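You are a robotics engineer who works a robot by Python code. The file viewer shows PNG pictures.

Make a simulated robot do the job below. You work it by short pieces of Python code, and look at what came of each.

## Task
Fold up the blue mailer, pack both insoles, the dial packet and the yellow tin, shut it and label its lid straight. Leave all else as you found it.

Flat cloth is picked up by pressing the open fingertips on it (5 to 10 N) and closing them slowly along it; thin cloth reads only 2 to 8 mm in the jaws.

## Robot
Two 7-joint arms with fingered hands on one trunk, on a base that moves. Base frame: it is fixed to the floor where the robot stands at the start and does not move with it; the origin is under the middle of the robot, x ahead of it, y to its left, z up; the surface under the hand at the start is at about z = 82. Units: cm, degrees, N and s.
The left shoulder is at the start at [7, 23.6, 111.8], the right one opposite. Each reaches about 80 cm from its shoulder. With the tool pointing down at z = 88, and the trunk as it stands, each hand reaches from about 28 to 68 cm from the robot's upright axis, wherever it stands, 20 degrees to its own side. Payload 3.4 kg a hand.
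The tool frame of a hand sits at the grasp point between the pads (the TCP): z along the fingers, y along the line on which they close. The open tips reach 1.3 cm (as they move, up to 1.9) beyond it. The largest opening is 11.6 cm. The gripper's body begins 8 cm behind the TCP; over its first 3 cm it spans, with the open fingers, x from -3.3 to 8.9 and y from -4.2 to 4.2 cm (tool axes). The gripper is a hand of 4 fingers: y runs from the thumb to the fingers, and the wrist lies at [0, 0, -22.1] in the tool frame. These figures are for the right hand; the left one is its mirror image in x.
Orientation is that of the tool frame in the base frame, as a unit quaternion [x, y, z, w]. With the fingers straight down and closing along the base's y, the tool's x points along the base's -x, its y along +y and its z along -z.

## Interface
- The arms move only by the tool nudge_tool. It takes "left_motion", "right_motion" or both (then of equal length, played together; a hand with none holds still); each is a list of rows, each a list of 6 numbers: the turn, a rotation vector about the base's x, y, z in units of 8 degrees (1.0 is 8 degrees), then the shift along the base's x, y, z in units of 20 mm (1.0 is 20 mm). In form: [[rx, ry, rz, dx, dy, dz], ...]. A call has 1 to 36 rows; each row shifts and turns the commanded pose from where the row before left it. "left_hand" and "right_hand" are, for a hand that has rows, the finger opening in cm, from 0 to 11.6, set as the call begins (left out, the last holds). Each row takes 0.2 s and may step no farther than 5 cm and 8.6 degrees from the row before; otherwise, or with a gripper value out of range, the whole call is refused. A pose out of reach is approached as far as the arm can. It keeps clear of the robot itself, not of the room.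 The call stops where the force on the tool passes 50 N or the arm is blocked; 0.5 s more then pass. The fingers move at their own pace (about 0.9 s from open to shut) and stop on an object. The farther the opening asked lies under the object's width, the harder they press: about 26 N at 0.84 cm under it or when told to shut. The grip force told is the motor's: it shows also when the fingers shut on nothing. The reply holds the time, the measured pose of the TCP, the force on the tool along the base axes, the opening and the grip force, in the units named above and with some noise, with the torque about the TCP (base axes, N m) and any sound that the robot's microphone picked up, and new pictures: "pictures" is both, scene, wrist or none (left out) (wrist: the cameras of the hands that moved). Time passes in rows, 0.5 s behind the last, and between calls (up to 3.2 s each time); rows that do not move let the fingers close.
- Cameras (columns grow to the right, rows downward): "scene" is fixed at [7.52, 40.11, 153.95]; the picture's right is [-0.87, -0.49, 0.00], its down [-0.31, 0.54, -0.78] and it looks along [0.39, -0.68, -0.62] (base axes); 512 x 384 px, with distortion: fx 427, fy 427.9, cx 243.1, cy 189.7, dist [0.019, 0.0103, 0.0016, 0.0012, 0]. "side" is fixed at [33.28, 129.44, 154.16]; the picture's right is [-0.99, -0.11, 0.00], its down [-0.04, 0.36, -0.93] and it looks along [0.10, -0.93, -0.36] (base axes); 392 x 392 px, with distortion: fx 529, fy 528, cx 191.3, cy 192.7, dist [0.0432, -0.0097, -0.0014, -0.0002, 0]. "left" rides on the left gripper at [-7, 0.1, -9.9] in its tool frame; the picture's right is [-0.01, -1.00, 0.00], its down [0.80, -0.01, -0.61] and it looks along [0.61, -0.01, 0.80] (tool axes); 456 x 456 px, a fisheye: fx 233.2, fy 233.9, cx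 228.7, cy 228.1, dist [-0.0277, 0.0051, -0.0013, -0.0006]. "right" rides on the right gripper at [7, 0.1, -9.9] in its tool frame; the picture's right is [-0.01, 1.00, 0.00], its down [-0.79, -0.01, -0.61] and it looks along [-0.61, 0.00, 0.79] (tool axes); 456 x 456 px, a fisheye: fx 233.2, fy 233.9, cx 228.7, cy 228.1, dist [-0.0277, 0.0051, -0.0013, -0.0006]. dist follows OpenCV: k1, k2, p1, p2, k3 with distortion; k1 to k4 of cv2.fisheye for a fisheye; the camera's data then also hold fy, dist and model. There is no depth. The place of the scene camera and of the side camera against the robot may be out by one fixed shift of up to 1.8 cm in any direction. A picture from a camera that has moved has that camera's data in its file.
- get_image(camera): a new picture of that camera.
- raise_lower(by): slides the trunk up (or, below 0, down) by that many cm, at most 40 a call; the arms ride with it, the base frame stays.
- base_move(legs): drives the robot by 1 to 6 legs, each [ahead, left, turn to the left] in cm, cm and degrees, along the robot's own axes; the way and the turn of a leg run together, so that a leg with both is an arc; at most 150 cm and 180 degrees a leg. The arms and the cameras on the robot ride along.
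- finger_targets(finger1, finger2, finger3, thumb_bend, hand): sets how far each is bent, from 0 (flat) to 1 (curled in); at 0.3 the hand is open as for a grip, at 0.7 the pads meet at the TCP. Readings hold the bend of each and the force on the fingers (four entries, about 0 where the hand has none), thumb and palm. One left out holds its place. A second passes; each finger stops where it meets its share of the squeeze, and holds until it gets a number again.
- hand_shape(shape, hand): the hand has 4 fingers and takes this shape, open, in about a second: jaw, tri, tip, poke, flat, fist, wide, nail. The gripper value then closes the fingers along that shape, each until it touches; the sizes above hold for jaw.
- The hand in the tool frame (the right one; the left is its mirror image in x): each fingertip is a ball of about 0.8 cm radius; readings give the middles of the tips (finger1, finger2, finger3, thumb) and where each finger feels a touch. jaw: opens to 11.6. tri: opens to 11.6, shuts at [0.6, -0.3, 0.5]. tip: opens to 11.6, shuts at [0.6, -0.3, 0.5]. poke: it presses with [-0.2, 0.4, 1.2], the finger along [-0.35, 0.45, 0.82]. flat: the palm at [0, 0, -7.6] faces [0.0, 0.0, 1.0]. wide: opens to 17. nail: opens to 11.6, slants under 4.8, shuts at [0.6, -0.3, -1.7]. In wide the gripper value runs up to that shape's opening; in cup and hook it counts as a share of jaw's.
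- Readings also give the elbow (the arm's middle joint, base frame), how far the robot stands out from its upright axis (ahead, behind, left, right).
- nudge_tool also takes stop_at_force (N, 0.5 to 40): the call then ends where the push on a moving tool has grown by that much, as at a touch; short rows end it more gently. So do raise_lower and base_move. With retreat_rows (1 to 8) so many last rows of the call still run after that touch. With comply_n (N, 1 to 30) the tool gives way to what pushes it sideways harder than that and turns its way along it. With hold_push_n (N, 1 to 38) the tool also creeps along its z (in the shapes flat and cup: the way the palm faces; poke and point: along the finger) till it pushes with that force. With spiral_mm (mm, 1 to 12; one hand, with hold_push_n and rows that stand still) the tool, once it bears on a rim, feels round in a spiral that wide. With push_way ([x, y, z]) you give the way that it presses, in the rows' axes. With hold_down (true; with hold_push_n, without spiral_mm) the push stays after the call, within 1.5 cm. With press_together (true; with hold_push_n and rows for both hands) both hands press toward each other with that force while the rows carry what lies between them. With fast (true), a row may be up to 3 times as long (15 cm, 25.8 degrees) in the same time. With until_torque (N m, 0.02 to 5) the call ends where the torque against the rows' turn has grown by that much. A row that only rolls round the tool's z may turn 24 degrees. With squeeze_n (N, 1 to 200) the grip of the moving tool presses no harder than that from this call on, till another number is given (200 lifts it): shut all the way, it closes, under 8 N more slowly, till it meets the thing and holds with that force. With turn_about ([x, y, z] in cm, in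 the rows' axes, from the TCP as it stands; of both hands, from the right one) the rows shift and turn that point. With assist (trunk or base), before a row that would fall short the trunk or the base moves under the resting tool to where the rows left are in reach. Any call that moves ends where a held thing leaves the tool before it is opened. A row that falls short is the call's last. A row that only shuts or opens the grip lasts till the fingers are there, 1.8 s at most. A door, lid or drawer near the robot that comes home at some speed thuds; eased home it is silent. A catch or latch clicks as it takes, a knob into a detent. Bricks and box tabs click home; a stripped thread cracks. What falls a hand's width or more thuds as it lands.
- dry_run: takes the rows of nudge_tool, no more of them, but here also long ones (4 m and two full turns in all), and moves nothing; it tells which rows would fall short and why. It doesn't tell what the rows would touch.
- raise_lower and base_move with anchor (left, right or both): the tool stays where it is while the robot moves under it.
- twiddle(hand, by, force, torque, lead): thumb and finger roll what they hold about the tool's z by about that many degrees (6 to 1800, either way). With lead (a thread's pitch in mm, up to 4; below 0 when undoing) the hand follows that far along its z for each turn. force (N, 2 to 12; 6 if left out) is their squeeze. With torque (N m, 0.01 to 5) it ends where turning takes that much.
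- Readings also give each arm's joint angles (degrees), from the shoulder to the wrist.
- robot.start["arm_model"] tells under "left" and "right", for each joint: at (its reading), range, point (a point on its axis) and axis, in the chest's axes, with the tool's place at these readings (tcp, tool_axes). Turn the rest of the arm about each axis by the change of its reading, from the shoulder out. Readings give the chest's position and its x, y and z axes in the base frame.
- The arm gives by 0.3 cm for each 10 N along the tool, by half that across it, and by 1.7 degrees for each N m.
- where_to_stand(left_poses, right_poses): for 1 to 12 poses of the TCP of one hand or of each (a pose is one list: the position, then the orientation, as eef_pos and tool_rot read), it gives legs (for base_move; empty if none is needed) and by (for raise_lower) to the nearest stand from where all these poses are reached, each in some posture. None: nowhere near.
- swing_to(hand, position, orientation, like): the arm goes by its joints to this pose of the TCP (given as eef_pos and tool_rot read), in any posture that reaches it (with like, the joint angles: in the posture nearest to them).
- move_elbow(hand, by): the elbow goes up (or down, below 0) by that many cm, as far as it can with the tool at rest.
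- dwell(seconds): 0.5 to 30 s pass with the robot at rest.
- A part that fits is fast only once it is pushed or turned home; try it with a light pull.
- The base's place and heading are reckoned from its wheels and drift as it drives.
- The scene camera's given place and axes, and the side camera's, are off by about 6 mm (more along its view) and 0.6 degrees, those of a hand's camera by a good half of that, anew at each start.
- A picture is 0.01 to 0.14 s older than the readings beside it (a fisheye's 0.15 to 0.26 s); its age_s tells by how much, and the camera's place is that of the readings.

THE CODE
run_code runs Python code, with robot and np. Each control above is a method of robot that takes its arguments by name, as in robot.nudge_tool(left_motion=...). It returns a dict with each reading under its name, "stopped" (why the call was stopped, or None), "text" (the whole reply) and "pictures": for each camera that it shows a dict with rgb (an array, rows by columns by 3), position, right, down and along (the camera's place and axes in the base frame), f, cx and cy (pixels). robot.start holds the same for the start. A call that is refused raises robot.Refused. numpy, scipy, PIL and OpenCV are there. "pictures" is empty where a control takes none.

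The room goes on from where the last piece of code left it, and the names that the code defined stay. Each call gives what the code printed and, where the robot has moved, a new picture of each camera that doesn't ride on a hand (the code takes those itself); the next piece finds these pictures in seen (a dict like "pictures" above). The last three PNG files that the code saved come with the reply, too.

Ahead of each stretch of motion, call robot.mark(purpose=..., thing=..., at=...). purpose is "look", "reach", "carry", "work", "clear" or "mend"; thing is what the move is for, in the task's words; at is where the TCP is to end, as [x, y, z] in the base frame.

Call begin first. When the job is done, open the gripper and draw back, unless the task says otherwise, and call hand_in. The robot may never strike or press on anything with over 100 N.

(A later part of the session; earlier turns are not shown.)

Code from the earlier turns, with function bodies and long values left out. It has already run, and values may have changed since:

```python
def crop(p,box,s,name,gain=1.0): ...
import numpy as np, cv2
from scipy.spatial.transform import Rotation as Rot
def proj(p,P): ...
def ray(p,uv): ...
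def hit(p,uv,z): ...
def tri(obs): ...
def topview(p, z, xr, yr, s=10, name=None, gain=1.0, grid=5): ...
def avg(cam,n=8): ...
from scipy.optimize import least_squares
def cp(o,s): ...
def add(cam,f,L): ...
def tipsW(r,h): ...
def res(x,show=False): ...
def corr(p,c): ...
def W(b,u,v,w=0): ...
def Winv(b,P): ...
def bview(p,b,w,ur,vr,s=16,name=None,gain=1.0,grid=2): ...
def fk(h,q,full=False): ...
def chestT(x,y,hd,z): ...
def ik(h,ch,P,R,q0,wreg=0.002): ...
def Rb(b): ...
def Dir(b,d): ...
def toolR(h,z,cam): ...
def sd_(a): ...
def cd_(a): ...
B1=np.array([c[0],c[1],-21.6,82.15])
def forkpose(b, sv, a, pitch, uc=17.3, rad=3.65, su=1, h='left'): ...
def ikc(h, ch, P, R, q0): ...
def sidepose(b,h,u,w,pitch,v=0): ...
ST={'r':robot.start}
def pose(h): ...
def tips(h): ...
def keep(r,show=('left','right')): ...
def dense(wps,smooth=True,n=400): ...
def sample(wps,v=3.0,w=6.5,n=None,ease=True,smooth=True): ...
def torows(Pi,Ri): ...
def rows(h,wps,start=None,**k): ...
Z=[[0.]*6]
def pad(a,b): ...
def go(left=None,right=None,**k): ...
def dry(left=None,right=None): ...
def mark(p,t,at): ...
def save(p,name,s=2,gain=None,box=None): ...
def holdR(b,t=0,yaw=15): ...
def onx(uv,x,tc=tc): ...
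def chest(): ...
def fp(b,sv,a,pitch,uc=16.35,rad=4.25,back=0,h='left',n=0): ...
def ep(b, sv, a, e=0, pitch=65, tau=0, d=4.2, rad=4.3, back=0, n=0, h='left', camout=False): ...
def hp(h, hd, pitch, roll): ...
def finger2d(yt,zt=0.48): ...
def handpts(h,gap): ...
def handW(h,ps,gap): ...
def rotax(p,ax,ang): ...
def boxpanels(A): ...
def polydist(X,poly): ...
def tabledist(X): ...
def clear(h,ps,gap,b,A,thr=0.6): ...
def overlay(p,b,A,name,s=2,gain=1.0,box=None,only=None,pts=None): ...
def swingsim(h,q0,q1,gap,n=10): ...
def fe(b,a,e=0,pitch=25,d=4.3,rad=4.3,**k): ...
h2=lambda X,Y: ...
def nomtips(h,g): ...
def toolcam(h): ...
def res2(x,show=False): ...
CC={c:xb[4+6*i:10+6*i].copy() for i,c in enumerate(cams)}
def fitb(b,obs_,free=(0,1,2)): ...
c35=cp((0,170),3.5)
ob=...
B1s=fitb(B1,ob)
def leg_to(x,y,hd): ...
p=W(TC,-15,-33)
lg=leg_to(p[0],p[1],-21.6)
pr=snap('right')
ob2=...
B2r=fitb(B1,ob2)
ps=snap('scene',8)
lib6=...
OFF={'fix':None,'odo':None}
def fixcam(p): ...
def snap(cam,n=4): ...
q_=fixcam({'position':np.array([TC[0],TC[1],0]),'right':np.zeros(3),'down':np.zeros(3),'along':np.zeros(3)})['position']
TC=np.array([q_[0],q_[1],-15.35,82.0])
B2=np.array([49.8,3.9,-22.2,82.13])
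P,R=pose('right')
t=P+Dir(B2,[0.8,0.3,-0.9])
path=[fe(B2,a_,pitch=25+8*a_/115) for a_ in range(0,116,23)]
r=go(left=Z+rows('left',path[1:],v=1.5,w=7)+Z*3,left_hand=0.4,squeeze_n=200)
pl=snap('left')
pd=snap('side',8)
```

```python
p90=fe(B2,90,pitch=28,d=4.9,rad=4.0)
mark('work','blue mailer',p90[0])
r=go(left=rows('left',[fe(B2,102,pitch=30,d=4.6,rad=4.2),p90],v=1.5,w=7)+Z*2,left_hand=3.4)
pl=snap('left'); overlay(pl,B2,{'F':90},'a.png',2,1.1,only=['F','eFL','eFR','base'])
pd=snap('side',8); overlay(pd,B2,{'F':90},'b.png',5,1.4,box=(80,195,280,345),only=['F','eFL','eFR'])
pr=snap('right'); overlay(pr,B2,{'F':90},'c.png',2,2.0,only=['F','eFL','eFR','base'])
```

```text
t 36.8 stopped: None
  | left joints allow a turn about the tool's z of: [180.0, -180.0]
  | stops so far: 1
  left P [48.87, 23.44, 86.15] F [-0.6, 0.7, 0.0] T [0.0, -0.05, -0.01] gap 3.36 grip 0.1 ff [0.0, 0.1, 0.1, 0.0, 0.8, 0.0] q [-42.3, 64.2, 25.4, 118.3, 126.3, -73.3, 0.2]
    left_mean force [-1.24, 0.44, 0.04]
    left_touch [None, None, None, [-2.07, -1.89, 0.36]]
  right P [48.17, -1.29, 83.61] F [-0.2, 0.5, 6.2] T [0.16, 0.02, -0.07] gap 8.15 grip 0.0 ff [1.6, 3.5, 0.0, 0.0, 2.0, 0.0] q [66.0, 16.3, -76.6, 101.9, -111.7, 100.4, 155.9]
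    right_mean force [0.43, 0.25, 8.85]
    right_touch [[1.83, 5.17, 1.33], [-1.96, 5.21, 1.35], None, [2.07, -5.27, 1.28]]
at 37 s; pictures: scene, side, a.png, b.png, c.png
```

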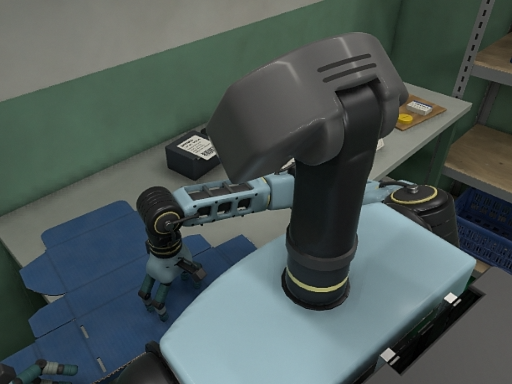

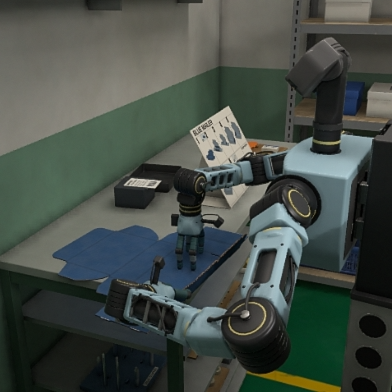

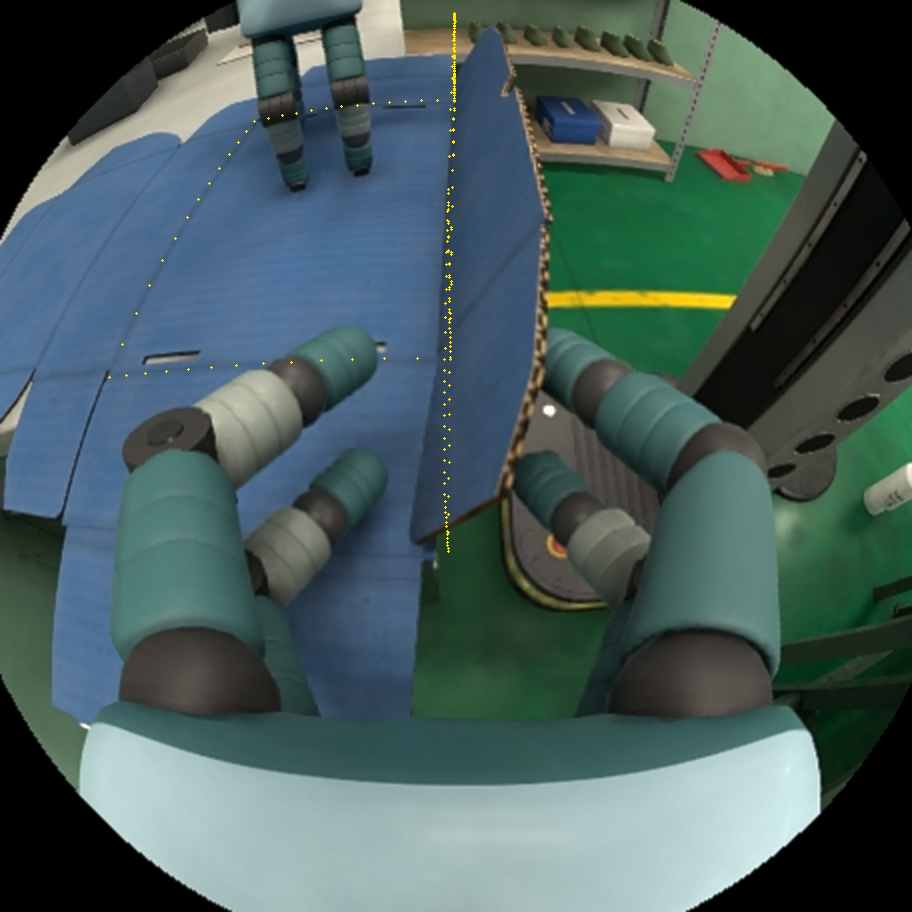

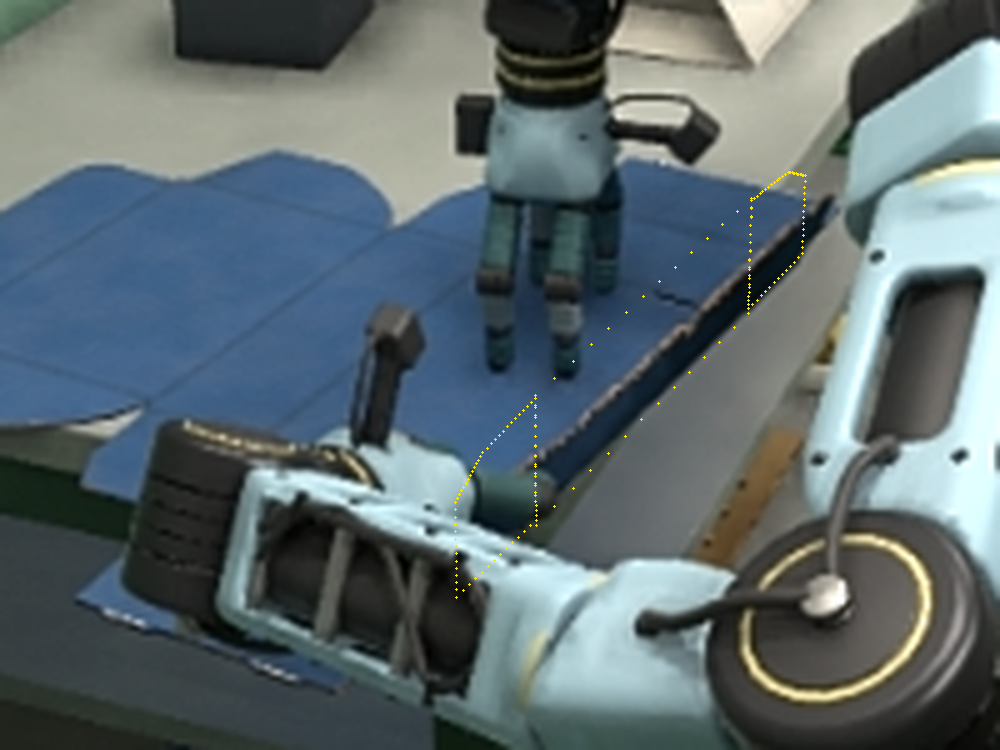

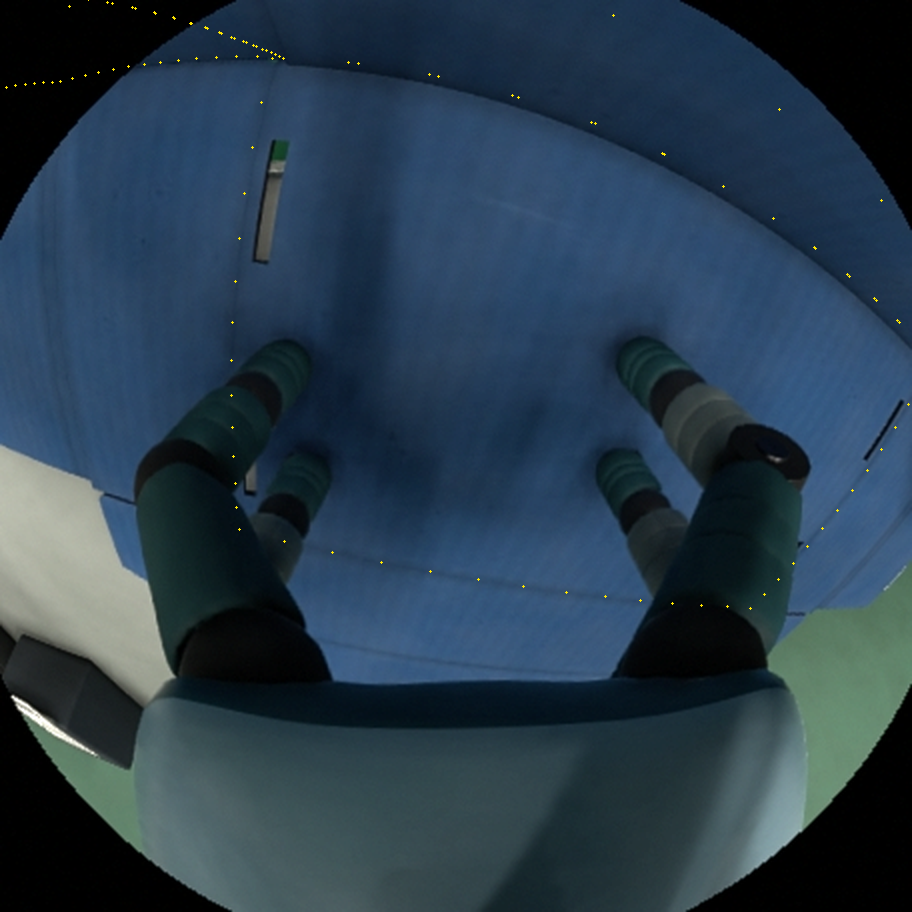

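```python
def fitA(b,A,keys,obs_):
    A=dict(A)
    def r(x):
        AA=dict(A); AA.update(dict(zip(keys,x))); Pn=boxpanels(AA)
        return np.concatenate([proj(p,W(b,*Pn[k][i]))-uv for p,k,i,uv in obs_])
    f=least_squares(r,[A.get(k,0.) for k in keys],loss='soft_l1'); A.update(dict(zip(keys,f.x))); print('fitA',{k:round(float(A[k]),1) for k in keys},'res',r(f.x).round(1)); return A
A=fitA(B2,{'F':67},['F','eFL'],[(pl,'F',1,h2(546,218)),(pl,'eFL',2,h2(507,494)),(pl,'eFL',1,h2(420,542)),(pl,'F',2,h2(497,30))])
ob=[(pl,(12.07,5.83,.08),h2(144,360)),(pl,(12.07,2.58,.08),h2(198,356)),(pl,(12.07,-5.83,.08),h2(386,347)),(pl,(12.35,8.15,.08),h2(108,374)),(pl,(-12.07,-5.83,.08),h2(425,106)),(pl,(-12.07,-2.58,.08),h2(383,107)),(pl,(19.87,13.45,.08),h2(5,510)),
 (pr,(-12.07,-5.83,.08),h2(282,141)),(pr,(-12.07,-2.58,.08),h2(261,263)),(pr,(12.07,-5.83,.08),h2(902,402)),(pr,(12.07,-2.58,.08),h2(867,459)),(pr,(-12.07,5.83,.08),h2(250,494))]
B2=fitb(B2,ob)
def toolp(b,h,u,v,w,pitch,roll=0,yaw=0):
    su=1 if h=='left' else -1
    z=np.array([-su*cd_(pitch),0,-sd_(pitch)]); c=np.array([-su*sd_(pitch),0,cd_(pitch)])
    Rr=Rot.from_rotvec([0,0,np.radians(yaw)]).as_matrix()@Rot.from_rotvec([-np.radians(roll),0,0]).as_matrix()  # roll>0 leans the top toward +v
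    return W(b,u,v,w),toolR(h,Dir(b,Rr@z),Dir(b,Rr@c))
def induced(h,ps,gap,b,A,key,panels,a0,a1=178,step=0.5):
    # smallest angle from a0 up at which the panels are free of the hand
    X,r,N=handW(h,ps,gap); Xb=Winv(b,X)
    for a in np.arange(a0,a1,step):
        Pn=boxpanels({**A,key:a})
        if min((polydist(Xb,Pn[k])-r-0.1).min() for k in panels)>-0.02: return a
    return None
wp=[toolp(B2,'left',14.5,-7.2,5.0,45),toolp(B2,'left',10.8,-5.2,6.0,62),toolp(B2,'left',10,-2.6,5.6,68),toolp(B2,'left',10,-0.9,4.4,70),toolp(B2,'left',10,-0.3,3.7,70)]
Pi,Ri=sample([pose('left')]+wp,v=1.0,w=5); a_=66
Pr,Rr_=pose('right'); hop=(Pr+Dir(B2,[0,3.7,0]),Rr_)
Xo,ro,_=handW('right',hop,8)
for P_,R_ in zip(Pi,Ri):
    ps_=(P_,R_.as_matrix()); a_=induced('left',ps_,3.4,B2,{},'F',['F','eFL'],a_-3); X,rr,N=handW('left',ps_,3.4)
    print(Winv(B2,P_).round(1),a_,clear('left',ps_,3.4,B2,{'F':a_},0.8),[c for c in clear('right',hop,8,B2,{'F':a_},1.5) if c[0]=='F'],(np.linalg.norm(X[:,None]-Xo[None],axis=2)-rr[:,None]-ro[None]).min().round(1))
print(Winv(B2,tips('right')+Dir(B2,[0,3.7,0])).round(1))
d=dry(left=torows(Pi,Ri),right=rows('right',[hop]))
```

```text
fitA {'F': 66.5, 'eFL': 7.9} res [ 4.4 -3.5 -0.2 -1.   0.4  1.9 -0.2 -1.7]
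fit [ 49.94   3.92 -22.7   82.13] res [-1.7  1.5 -1.1  0.7  0.4  0.3 -1.4 -1.  -0.2 -1.6 -0.8 -1.  -1.7  2.7
 -1.8 -0.8 -1.3 -1.4  2.4 -0.2  1.3  0.8 -0.2  0.5]
[17.6 -8.5  4. ] 69.5 ['eFL:tip 0.01'] [] 16.1
[17.2 -8.3  4.2] 71.5 ['eFL:tip 0.03'] [] 15.6
[16.3 -8.   4.5] 75.0 ['eFL:tip 0.01'] [] 14.6
[15.4 -7.6  4.7] 78.5 ['eFL:tip -0.01'] [] 13.6
[14.6 -7.2  5. ] 82.0 ['F:tip 0.14', 'eFL:tip -0.02'] [] 12.5
[13.7 -6.8  5.2] 86.0 ['F:tip 0.02', 'eFL:tip 0.09'] [] 11.5
[12.9 -6.4  5.5] 90.0 ['F:tip 0.03', 'eFL:tip 0.03'] [] 10.6
[12.1 -6.   5.8] 95.5 ['F:tip 0.20', 'eFL:tip -0.00'] [] 9.6
[11.2 -5.5  6. ] 101.5 ['F:tip 0.05', 'eFL:tip 0.01'] [] 8.6
[10.5 -4.8  6. ] 109.0 ['F:tip 0.01', 'eFL:tip 0.08'] [] 7.7
[10.2 -3.9  5.9] 119.5 ['F:tip 0.02', 'eFL:tip 0.21'] [] 7.1
[10.  -3.   5.7] 129.0 ['F:tip -0.02', 'eFL:tip 0.25'] [] 6.8
[10.  -2.1  5.4] 138.5 ['F:tip -0.01', 'eFL:tip 0.29'] [] 6.5
[10.  -1.3  4.8] 148.5 ['F:tip 0.02', 'eFL:tip 0.28'] [] 6.2
[10.  -0.6  4.1] 157.5 ['F:tip -0.02', 'eFL:tip 0.24'] ['F:dist 1.21'] 6.1
[10.  -0.3  3.7] 162.5 ['F:tip 0.02', 'eFL:tip 0.27'] ['F:dist 1.04'] 6.0
[[ -1.4   0.9   1. ]
 [ -0.3   4.6   1. ]
 [ -9.6   7.3   1.1]
 [-10.6   3.7   1.1]]
dry [15, 15] every row is in reach
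left fingertips at the last pose, as now bent (base frame): [[55.2, 10.4, 86.1], [56.6, 13.8, 84.9], [51.9, 15.7, 84.8], [50.6, 12.5, 86.0]]
right fingertips at the last pose, as now bent (base frame): [[50.1, 2.1, 82.7], [53.9, 1.7, 82.7], [52.8, -7.8, 82.9], [49.1, -7.4, 82.8]]
at 37 s; pictures: scene, side
```

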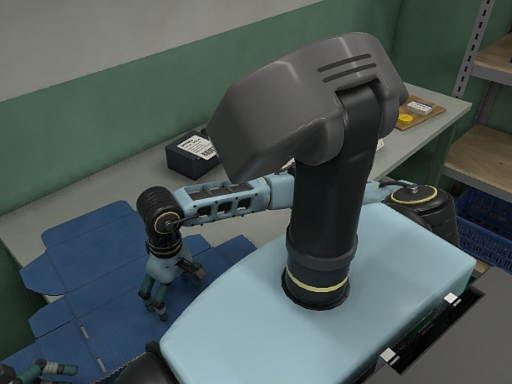

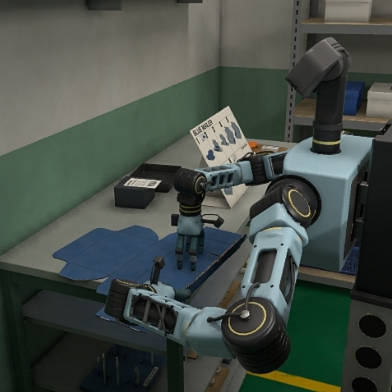

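```python
mark('work','blue mailer',hop[0])
Pr,Rr_=pose('right')
r=go(left=Z*7,right=Z*3+rows('right',[(Pr+Dir(B2,[0,0.3,0.8]),Rr_),(Pr+Dir(B2,[0,3.0,0.9]),Rr_),(Pr+Dir(B2,[0,3.7,0.35]),Rr_)],n=4),left_hand=0.3)
r=go(right=Z*6,hold_push_n=15,hold_down=True)
mark('work','blue mailer',wp[-1][0])
rw=rows('left',wp,v=1.0,w=5)
r=go(left=rw[:10],left_hand=3.4)
pl=snap('left'); overlay(pl,B2,{'F':109},'a.png',2,1.1,only=['F','eFL','eFR','base'])
print(Winv(B2,tips('left')).round(1))
```

```text
t 40.3 stopped: None
  | left joints allow a turn about the tool's z of: [180.0, -180.0]
  | right joints allow a turn about the tool's z of: [30.0, -320.0]
  | stops so far: 1
  left P [48.9, 23.43, 86.13] F [-0.7, 0.8, -0.3] T [-0.02, -0.07, -0.02] gap 1.63 grip 26.0 ff [17.2, 21.6, 23.1, 0.0, 15.9, 0.0] q [-42.4, 64.1, 25.5, 118.3, 126.2, -73.3, 0.2]
    left_touch [[-1.76, -0.73, -0.11], [2.0, 0.44, 0.2], [1.68, 0.05, 0.23], [-1.96, -1.1, 0.12]]
  right P [51.48, -2.69, 83.5] F [-0.6, -0.2, 3.0] T [0.11, 0.0, 0.07] gap 7.8 grip 0.1 ff [0.9, 1.9, 0.0, 0.0, 0.1, 0.0] q [67.9, 14.5, -76.0, 93.3, -111.3, 99.0, 149.2]
    right_touch [[2.07, 5.28, 1.26], [-1.66, 5.26, 1.23], None, None]
t 41.7 stopped: None
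  | right joints allow a turn about the tool's z of: [30.0, -320.0]
  | stops so far: 1
  left P [48.95, 23.35, 85.96] F [-1.0, 0.2, 0.2] T [-0.03, -0.08, -0.02] gap 1.6 grip 25.9 ff [16.4, 21.5, 23.6, 0.0, 14.9, 0.1] q [-42.2, 64.3, 25.1, 118.2, 126.3, -73.1, 0.0]
    left_mean force [0.38, 0.06, 0.0]
    left_touch [[-1.72, -0.66, -0.14], [2.01, 0.4, 0.27], [1.65, 0.0, 0.24], [-1.9, -1.1, 0.1]]
  right P [51.49, -2.66, 83.46] F [-0.2, 0.0, 14.2] T [0.33, 0.03, 0.21] gap 8.01 grip 0.0 ff [3.8, 6.4, 0.1, 0.0, 4.2, 0.1] q [67.7, 14.8, -75.9, 93.4, -111.2, 98.6, 148.8]
    right_mean force [-0.63, -0.92, 11.89]
    right_touch [[1.94, 5.26, 1.27], [-1.75, 5.35, 1.32], None, [1.77, -5.28, 1.15]]
t 44.3 stopped: None
  | left joints allow a turn about the tool's z of: [220.0, -160.0]
  | stops so far: 1
  left P [50.11, 14.9, 88.25] F [-2.1, 3.0, 2.5] T [-0.06, 0.02, -0.09] gap 3.73 grip 0.1 ff [0.0, 0.0, 0.4, 0.0, 3.3, 0.1] q [-41.8, 116.0, 30.5, 131.9, 114.5, -47.8, 44.8]
    left_touch [None, None, [1.67, -2.26, 0.73], [-1.76, -2.11, 0.64]]
  right P [51.45, -2.97, 83.51] F [0.3, -0.8, 14.6] T [0.2, -0.11, -0.1] gap 7.97 grip 0.0 ff [0.0, 9.4, 0.1, 0.0, 5.0, 0.1] q [67.7, 14.7, -75.8, 93.0, -111.1, 98.7, 148.9]
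    right_touch [None, [-1.97, 5.27, 1.13], None, [1.92, -5.2, 1.34]]
[[ 8.3 -1.6  6.5]
 [11.7 -1.7  4.9]
 [11.7 -7.1  4.8]
 [ 8.4 -6.8  6.5]]
at 44 s; pictures: scene, side, a.png
```

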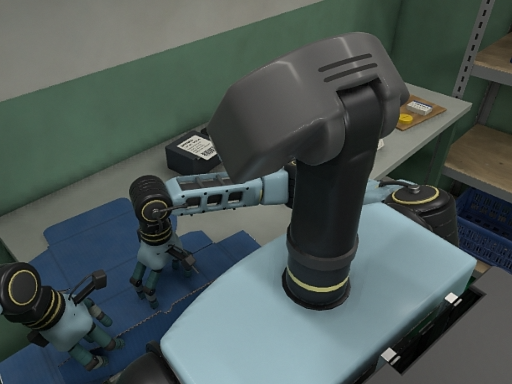

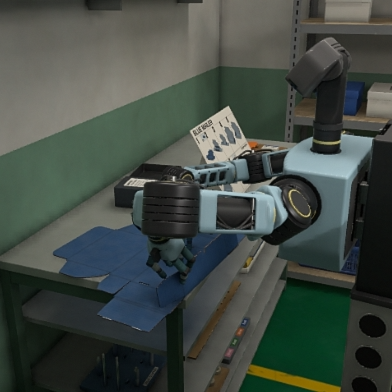

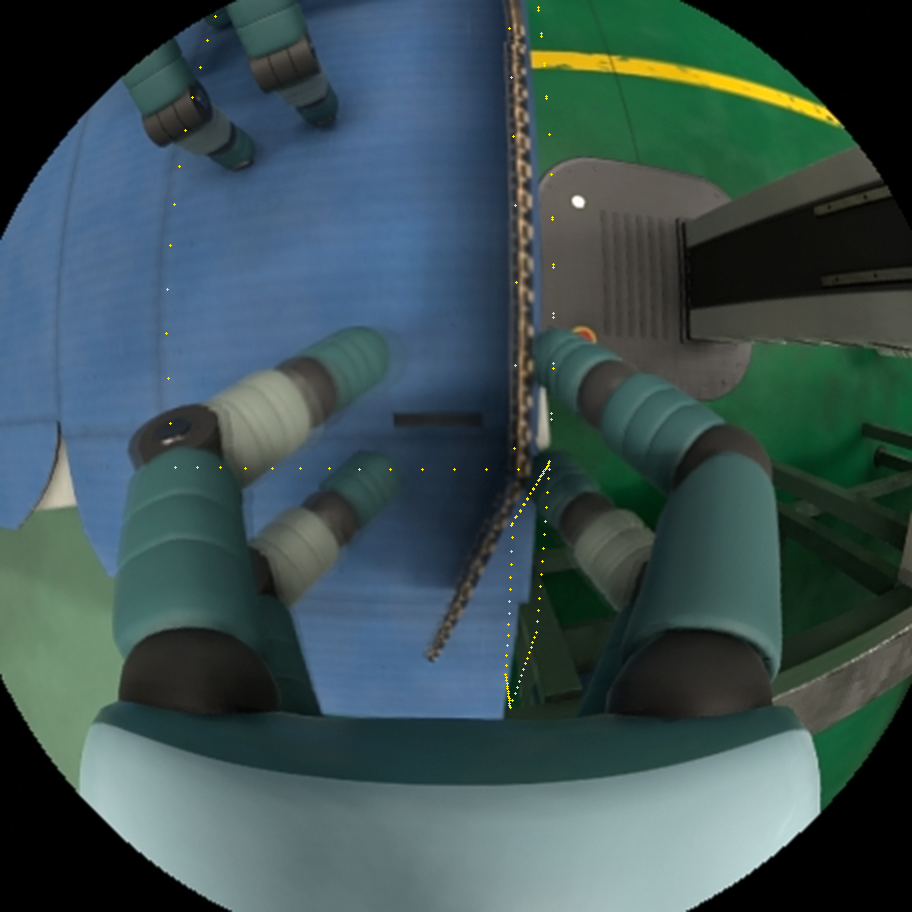

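```python
pl=snap('left'); overlay(pl,B2,{'F':107,'eFL':20},'a.png',2,1.1,only=['F','eFL','eFR','base','oL','B'])
pr=snap('right'); overlay(pr,B2,{'F':107},'b.png',2,2.0,only=['F','eFL','eFR','base'])
pd=snap('side',8); overlay(pd,B2,{'F':107,'eFL':20},'c.png',5,1.4,box=(40,195,260,345))
```

```text
at 44 s; pictures: a.png, b.png, c.png
```

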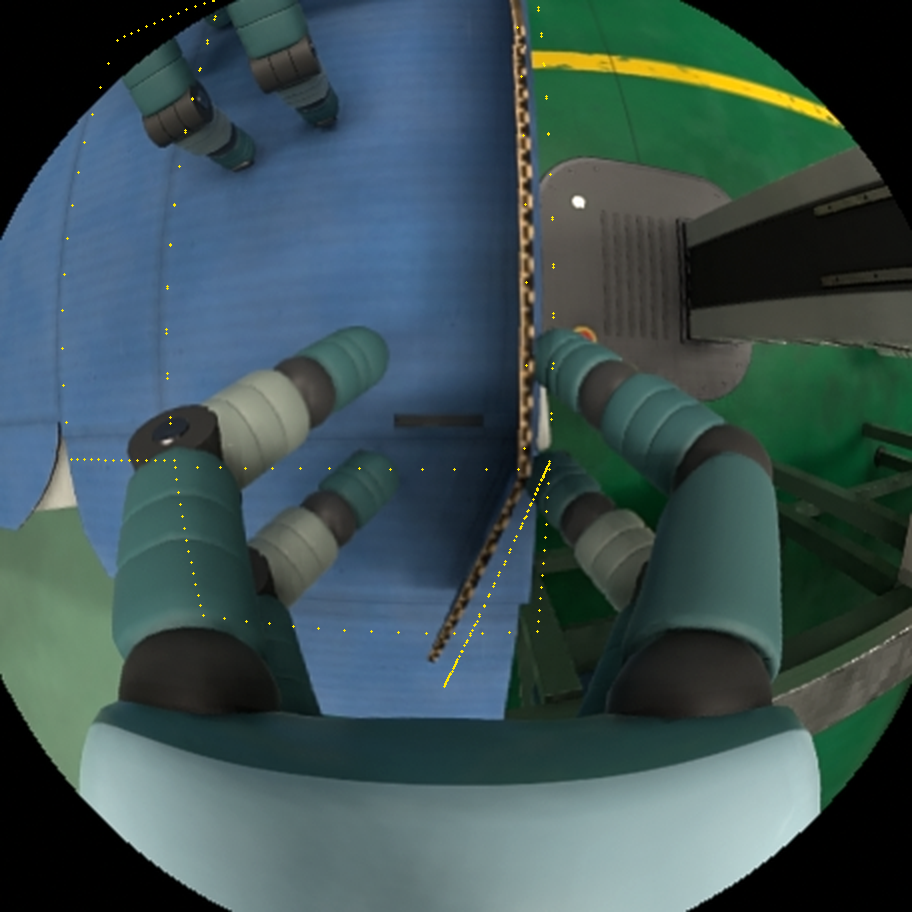

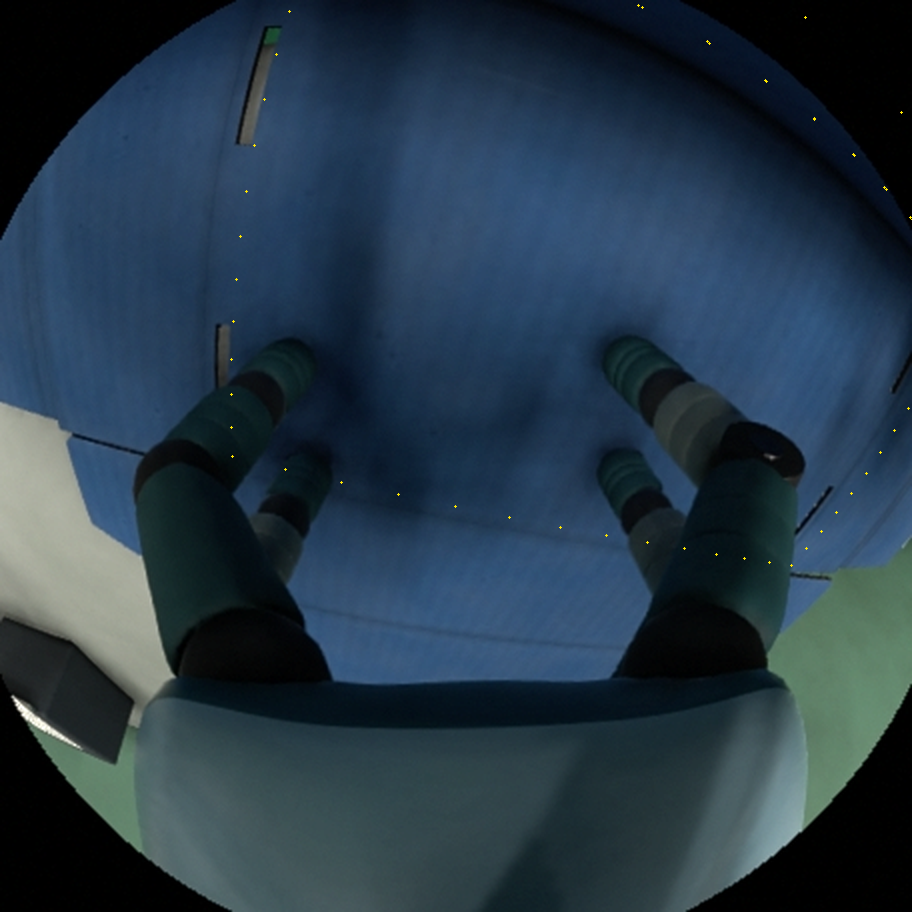

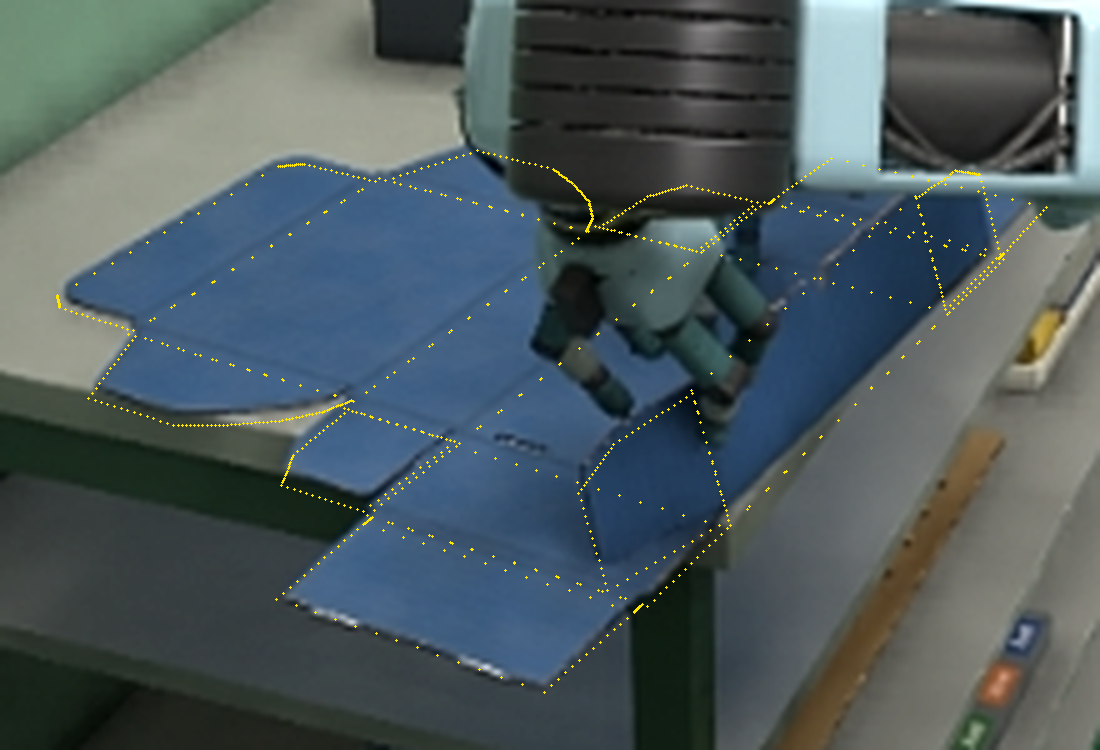

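```python
ob=[(pl,(12.07,-2.58,.08),h2(394,421)),(pl,(12.07,-5.83,.08),h2(483,421)),(pl,(11.71,15.45,.08),h2(59,422)),(pl,(17.92,22.05,.08),h2(18,527)),
 (pr,(-12.07,-5.83,.08),h2(273,27)),(pr,(-12.07,-2.58,.08),h2(245,144)),(pr,(-12.07,2.58,.08),h2(223,324)),(pr,(12.07,-2.58,.08),h2(894,391)),(pr,(12.07,2.58,.08),h2(831,487)),(pr,(-19.87,13.45,.08),h2(92,522))]
B3=fitb(B2,ob)
print(Winv(B3,tips('left')).round(1),Winv(B3,tips('right')).round(1))
wp=[toolp(B3,'left',10.4,-2.6,5.6,68),toolp(B3,'left',10.2,-0.9,4.4,70),toolp(B3,'left',10.2,-0.3,3.7,70)]
print(clear('right',pose('right'),8,B3,{'F':163},1.5))
mark('work','blue mailer',wp[-1][0])
r=go(left=rows('left',wp,v=0.7,w=5)+Z*3,stop_at_force=12)
for k in range(2): r=keep(robot.dwell(seconds=1.5),show=('left',))
pl=snap('left'); overlay(pl,B3,{'F':162},'a.png',2,1.1,only=['F','eFL','eFR','base'])
pd=snap('side',8); overlay(pd,B3,{'F':162},'c.png',5,1.4,box=(40,195,260,345))
```

```text
fit [ 50.07   2.63 -22.35  82.13] res [ 0.1  1.9 -1.1  1.7  0.   2.9  0.2  2.6 -5.4 -1.1 -5.5 -0.8 -3.7  0.7
  1.6  1.3  2.   0.9 -0.5 -0.4]
[[ 9.5 -2.1  6.5]
 [12.9 -2.2  4.9]
 [12.9 -7.6  4.8]
 [ 9.5 -7.4  6.5]] [[-0.5  0.2  0.9]
 [ 0.4  3.8  1. ]
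 [-8.8  6.6  1. ]
 [-9.6  3.   0.9]]
['base:tip -0.01', 'F:dist 0.38', 'B:tip 0.81', 'table:tip 0.17']
t 47.1 stopped: stopped in row 9 (left hand): the force on the tool changed by as much as was asked; the commanded pose now lies on the row's line, as far along as the tool got
  | left joints allow a turn about the tool's z of: [220.0, -140.0]
  | stops so far: 1
  | stopped in row 9 (left hand): the force on the tool changed by as much as was asked; the commanded pose now lies on the row's line, as far along as the tool got
  left P [52.8, 12.82, 87.26] F [-5.6, 4.1, 3.4] T [0.2, 0.16, 0.07] gap 3.36 grip 0.1 ff [0.0, 0.0, 7.4, 0.0, 0.1, 0.0] q [-48.1, 128.5, 35.2, 124.4, 116.7, -45.3, 47.9]
    left_touch [None, None, [2.33, -2.16, 1.16], None]
  right P [51.47, -2.94, 83.48] F [1.8, -2.1, 15.2] T [0.21, 0.0, -0.13] gap 8.14 grip 0.0 ff [4.3, 5.4, 1.2, 0.0, 4.4, 0.0] q [67.8, 14.6, -75.9, 93.0, -111.4, 98.7, 149.3]
    right_touch [[1.88, 5.21, 1.16], [-1.79, 5.43, 1.28], [-1.79, -5.19, 1.25], [1.86, -5.33, 1.24]]
t 48.6 stopped: None
  | stops so far: 1
  left P [52.8, 12.57, 87.19] F [-2.7, 2.8, 3.3] T [0.14, 0.08, 0.03] gap 3.42 grip 0.0 ff [0.0, 0.0, 4.9, 0.0, 0.1, 0.1] q [-48.0, 128.5, 35.2, 124.4, 116.6, -45.1, 48.0]
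    left_mean force [-4.56, 3.87, 3.17]
    left_touch [None, None, [2.26, -2.38, 1.12], None]
t 50.1 stopped: None
  | stops so far: 1
  left P [52.9, 12.62, 87.26] F [-1.4, 1.8, 3.8] T [0.11, 0.1, 0.03] gap 3.42 grip 0.0 ff [0.0, 0.0, 4.3, 0.0, 0.0, 0.1] q [-48.0, 128.5, 35.3, 124.4, 116.6, -45.1, 47.9]
    left_mean force [-1.8, 2.56, 3.55]
    left_touch [None, None, [2.14, -2.32, 1.06], None]
at 50 s; pictures: scene, side, a.png, c.png
```

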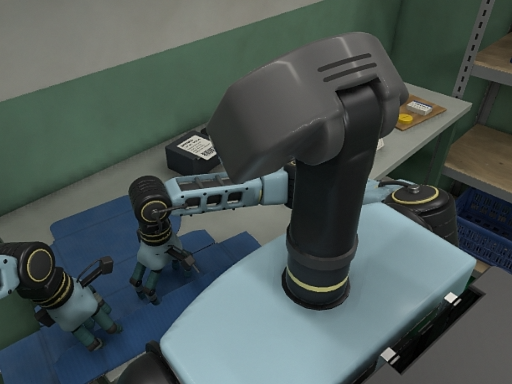

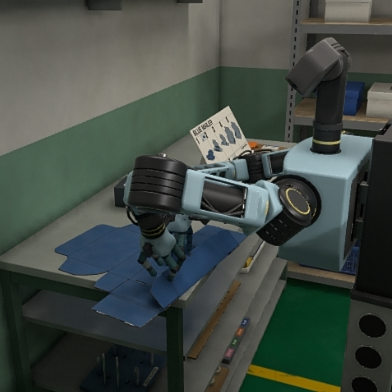

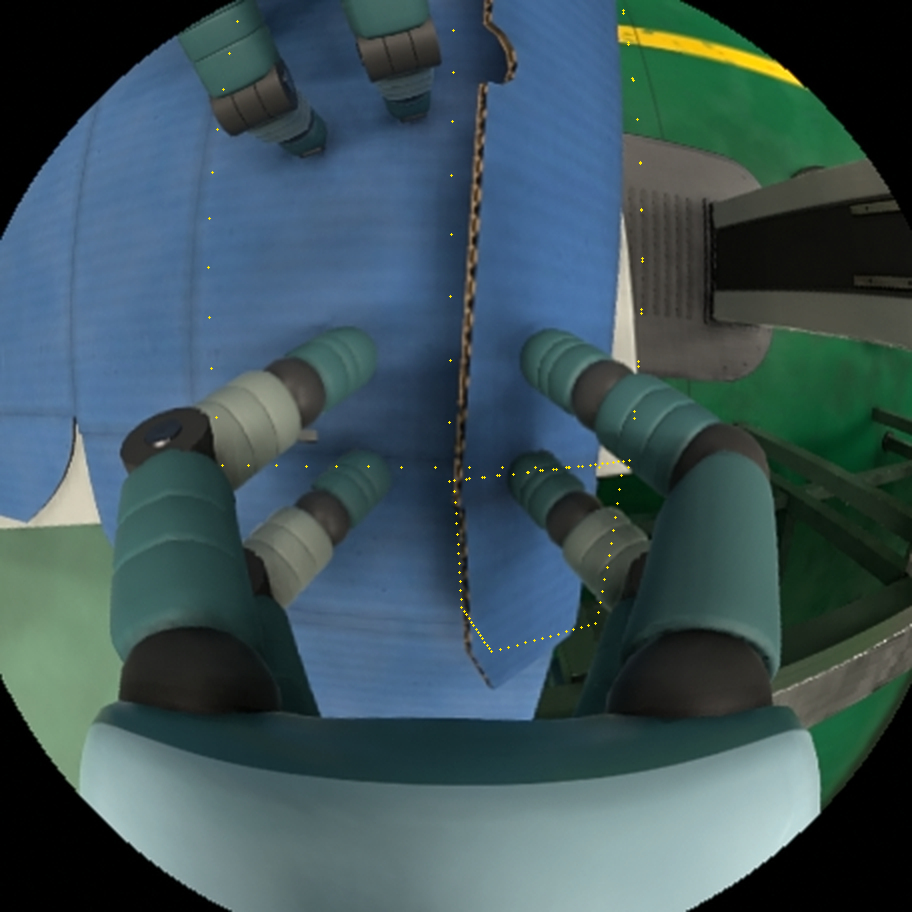

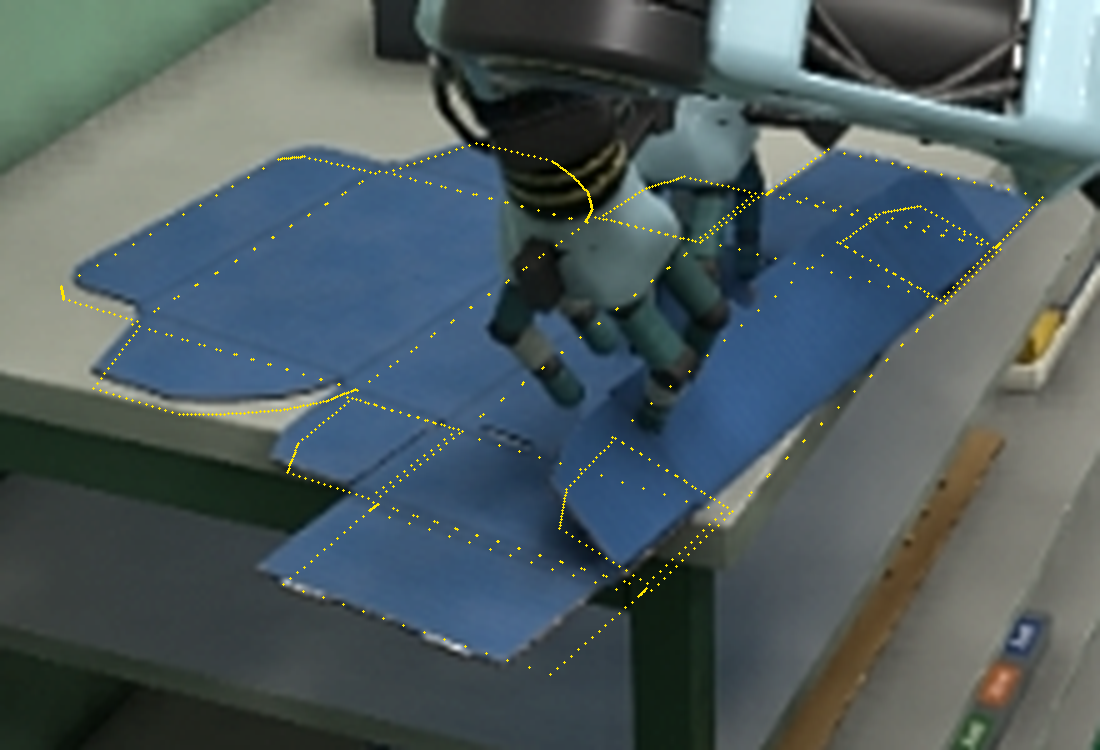

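```python
pr=snap('right'); save(pr,'a.png',2,2.0); save(pl,'b.png',2,1.1); crop(pd,(40,195,260,345),5,'c.png',1.4)
print(Winv(B3,pose('left')[0]),Winv(B3,tips('left')).round(1))
```

```text
[10.31502902 -1.17966382  5.13      ] [[ 8.4  1.3  5.3]
 [12.   1.4  4.1]
 [11.9 -3.6  4. ]
 [ 8.5 -3.6  5.4]]
at 50 s; pictures: a.png, b.png, c.png
```

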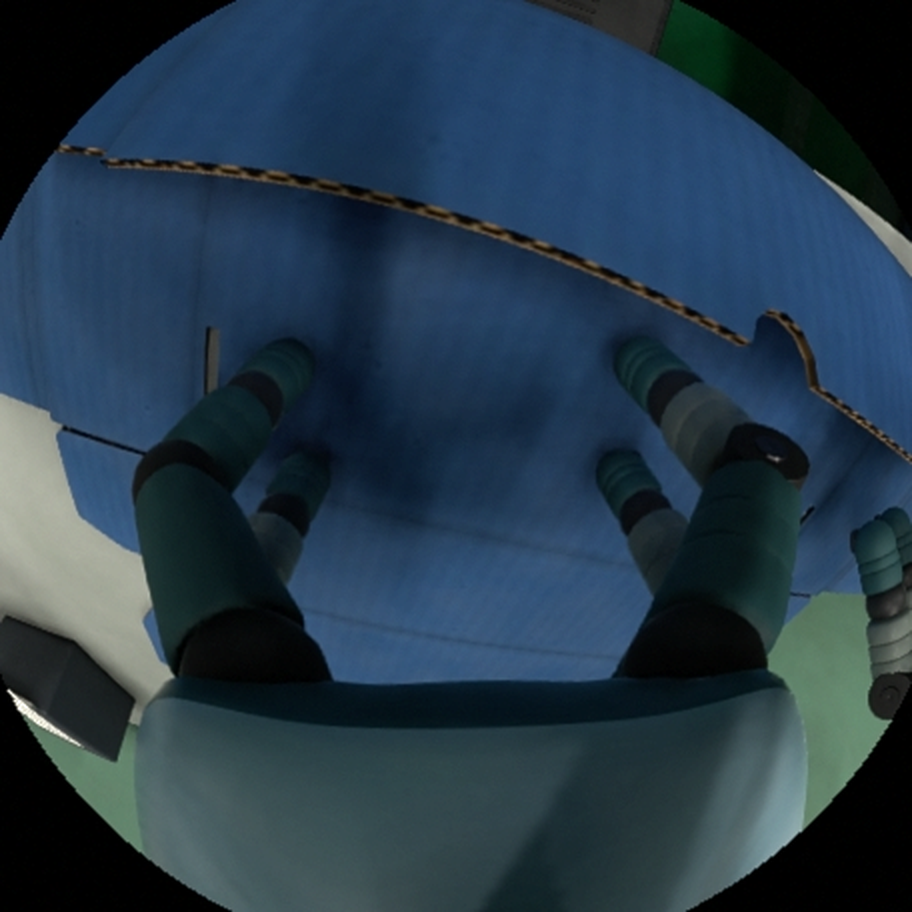

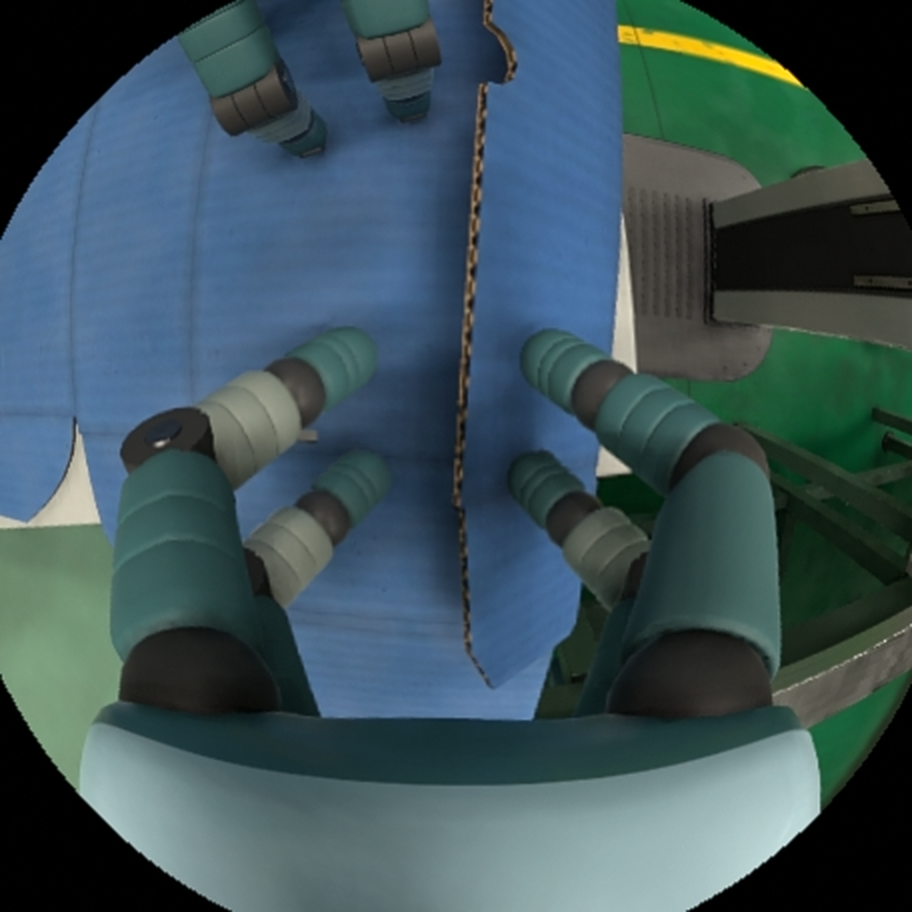

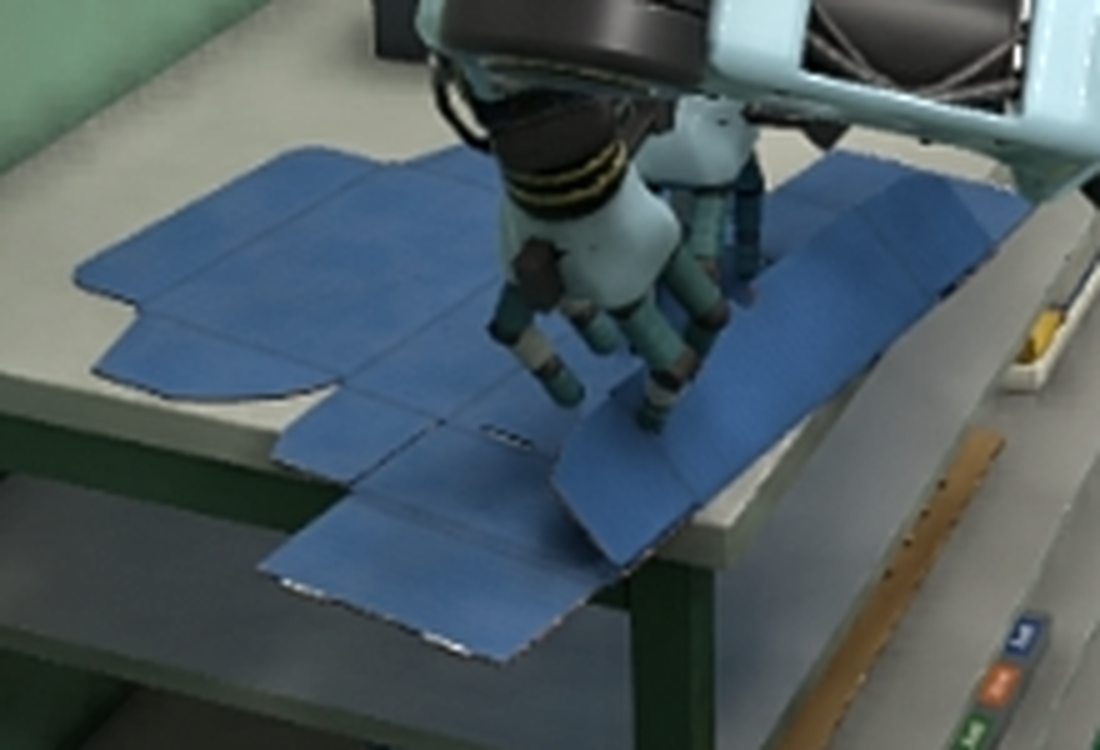

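```python
def fitall(b,A,keys,obs_,free=(0,1,2),quiet=False):
    # obs: (picture, panel, flat-blank (u,v), pixel)
    b=np.array(b,float); A=dict(A); flat=boxpanels({})
    def X3(Pn,k,uv):
        f0=flat[k]; M=np.c_[f0[:,:2],np.ones(len(f0))]; C=np.linalg.lstsq(M,Pn[k],rcond=None)[0]; return np.r_[uv,1]@C
    def r(x):
        bb=b.copy(); bb[list(free)]=x[:len(free)]; Pn=boxpanels({**A,**dict(zip(keys,x[len(free):]))})
        return np.concatenate([proj(p,W(bb,*X3(Pn,k,uv)))-px for p,k,uv,px in obs_])
    f=least_squares(r,np.r_[b[list(free)],[A.get(k,0.) for k in keys]],loss='soft_l1',f_scale=1.5)
    b[list(free)]=f.x[:len(free)]; A.update(dict(zip(keys,[float(v) for v in f.x[len(free):]])))
    print('fit',b.round(2),{k:round(A[k],1) for k in keys}); 
    if not quiet: print(' res',r(f.x).round(1).tolist())
    return b,A
c5=cp((40,195),5)
ob=[(pl,'base',(12.07,2.58),h2(317,436)),(pl,'base',(11.71,15.45),h2(76,419)),(pl,'base',(17.92,22.05),h2(29,519)),(pl,'F',(12.35,-15.2),h2(457,504)),(pl,'F',(1.05,-15.2),h2(484,84)),
(pr,'base',(-12.07,2.58),h2(213,327)),(pr,'base',(12.07,2.58),h2(813,508)),(pr,'base',(-19.87,13.45),h2(79,516)),(pr,'F',(-12.35,-15.2),h2(107,163)),(pr,'F',(-1.05,-15.2),h2(747,343)),(pr,'F',(1.05,-15.2),h2(814,389)),
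(pd,'base',(27.82,7.37),c5(258,568)),(pd,'base',(27.82,-7.37),c5(503,660)),(pd,'base',(17.92,27.84),c5(93,371)),(pd,'base',(-27.82,7.37),c5(836,150)),(pd,'base',(12.07,5.83),c5(481,427)),(pd,'base',(12.07,2.58),c5(531,446)),(pd,'eFL',(19.87,-13.45),c5(552,480))]
B4,A4=fitall(B3,{'F':138},['F','eFL'],ob)
print(Winv(B4,tips('left')).round(1),Winv(B4,tips('right')).round(1))
```

```text
fit [ 50.8    2.12 -24.94  82.13] {'F': 137.5, 'eFL': -4.0}
 res [-2.7, 3.6, -1.9, 3.3, -0.8, 4.3, -2.0, 4.5, -3.6, 0.2, -1.2, 0.9, 1.4, -0.2, 1.1, -1.3, -2.3, -1.1, -0.2, -2.1, -0.8, -4.7, -0.3, -0.3, 1.2, 0.4, -0.7, -0.5, 0.4, -0.3, 0.5, 0.2, 0.7, -0.2, 0.4, 0.5]
[[ 8.7  0.   5.3]
 [12.2 -0.   4.1]
 [11.9 -5.   4. ]
 [ 8.4 -4.9  5.4]] [[-0.5 -0.5  0.8]
 [ 0.9  3.   0.9]
 [-8.3  6.1  0.8]
 [-9.3  2.4  0.9]]
at 50 s; pictures: none, as the robot has not moved
```

```python
def Fb(h,b,mean=True):
    r=ST['r']; F=np.array(r.get(h+'_mean force',r[h+'_force']) if mean else r[h+'_force']); return (Rb(b).T@F).round(2)
w1=[toolp(B4,'left',10.5,-3.9,5.9,66),toolp(B4,'left',10.8,-5.6,6.0,62)]
mark('work','blue mailer',w1[-1][0])
r=go(left=rows('left',w1,v=1.0,w=5)+Z*4); print(Fb('left',B4),Winv(B4,tips('left')).round(1))
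pa=snap('left'); overlay(pa,B4,{'F':100},'a.png',2,1.1,only=['F','eFL','eFR','base'])
w2=[toolp(B4,'left',12.5,-8.0,5.6,52),toolp(B4,'left',14.5,-9.6,4.6,42)]
mark('work','blue mailer',w2[-1][0])
r=go(left=rows('left',w2,v=1.0,w=5)+Z*4); print(Fb('left',B4),Winv(B4,tips('left')).round(1))
pl=snap('left'); overlay(pl,B4,{'F':70},'b.png',2,1.1,only=['F','eFL','eFR','base'])
pd=snap('side',8); overlay(pd,B4,{'F':70},'c.png',5,1.4,box=(40,195,260,345))
```

```text
t 52.4 stopped: None
  | left joints allow a turn about the tool's z of: [210.0, -170.0]
  | stops so far: 1
  left P [50.43, 14.21, 87.95] F [-1.7, 0.2, -0.2] T [0.05, 0.01, 0.04] gap 3.47 grip 0.1 ff [0.0, 0.1, 1.8, 0.0, 0.1, 0.0] q [-45.5, 115.0, 32.6, 130.1, 117.1, -46.6, 38.7]
    left_mean force [-1.35, 0.36, 0.71]
    left_touch [None, None, [1.92, -1.93, 0.61], None]
  right P [51.44, -2.99, 83.48] F [1.1, -2.4, 15.2] T [0.23, 0.08, -0.03] gap 7.97 grip 0.0 ff [10.0, 0.1, 5.4, 0.0, 0.0, 0.0] q [67.8, 14.7, -76.0, 93.2, -111.4, 98.8, 149.1]
    right_mean force [1.2, -3.17, 15.77]
    right_touch [[1.88, 5.34, 1.19], None, [-1.81, -5.32, 1.34], None]
[-0.24 -1.38  0.71] [[ 9.  -3.   6.3]
 [12.3 -2.9  4.6]
 [12.3 -8.1  4.5]
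 [ 9.  -7.9  6.3]]
t 54.7 stopped: None
  | left joints allow a turn about the tool's z of: [190.0, -160.0]
  | stops so far: 1
  left P [48.13, 19.09, 86.61] F [0.0, 0.1, -0.3] T [0.03, 0.01, 0.04] gap 3.48 grip 0.1 ff [0.0, 0.0, 0.0, 0.0, 0.1, 0.0] q [-44.3, 80.9, 26.0, 128.5, 120.1, -59.8, 14.2]
    left_mean force [-0.1, 0.37, -0.29]
  right P [51.45, -2.98, 83.47] F [0.7, -2.4, 15.0] T [0.11, 0.0, 0.0] gap 7.89 grip 0.0 ff [7.6, 1.3, 6.7, 0.0, 0.1, 0.0] q [67.7, 14.7, -75.9, 93.2, -111.3, 98.7, 149.0]
    right_mean force [0.36, -3.09, 15.45]
    right_touch [[1.82, 5.33, 1.2], [-1.89, 5.33, 1.16], [-1.98, -5.35, 1.2], None]
[ 0.29 -0.25 -0.29] [[ 12.7  -7.1   5.5]
 [ 15.3  -7.    2.8]
 [ 15.2 -12.1   2.8]
 [ 12.7 -12.    5.6]]
at 55 s; pictures: scene, side, a.png, b.png, c.png
```

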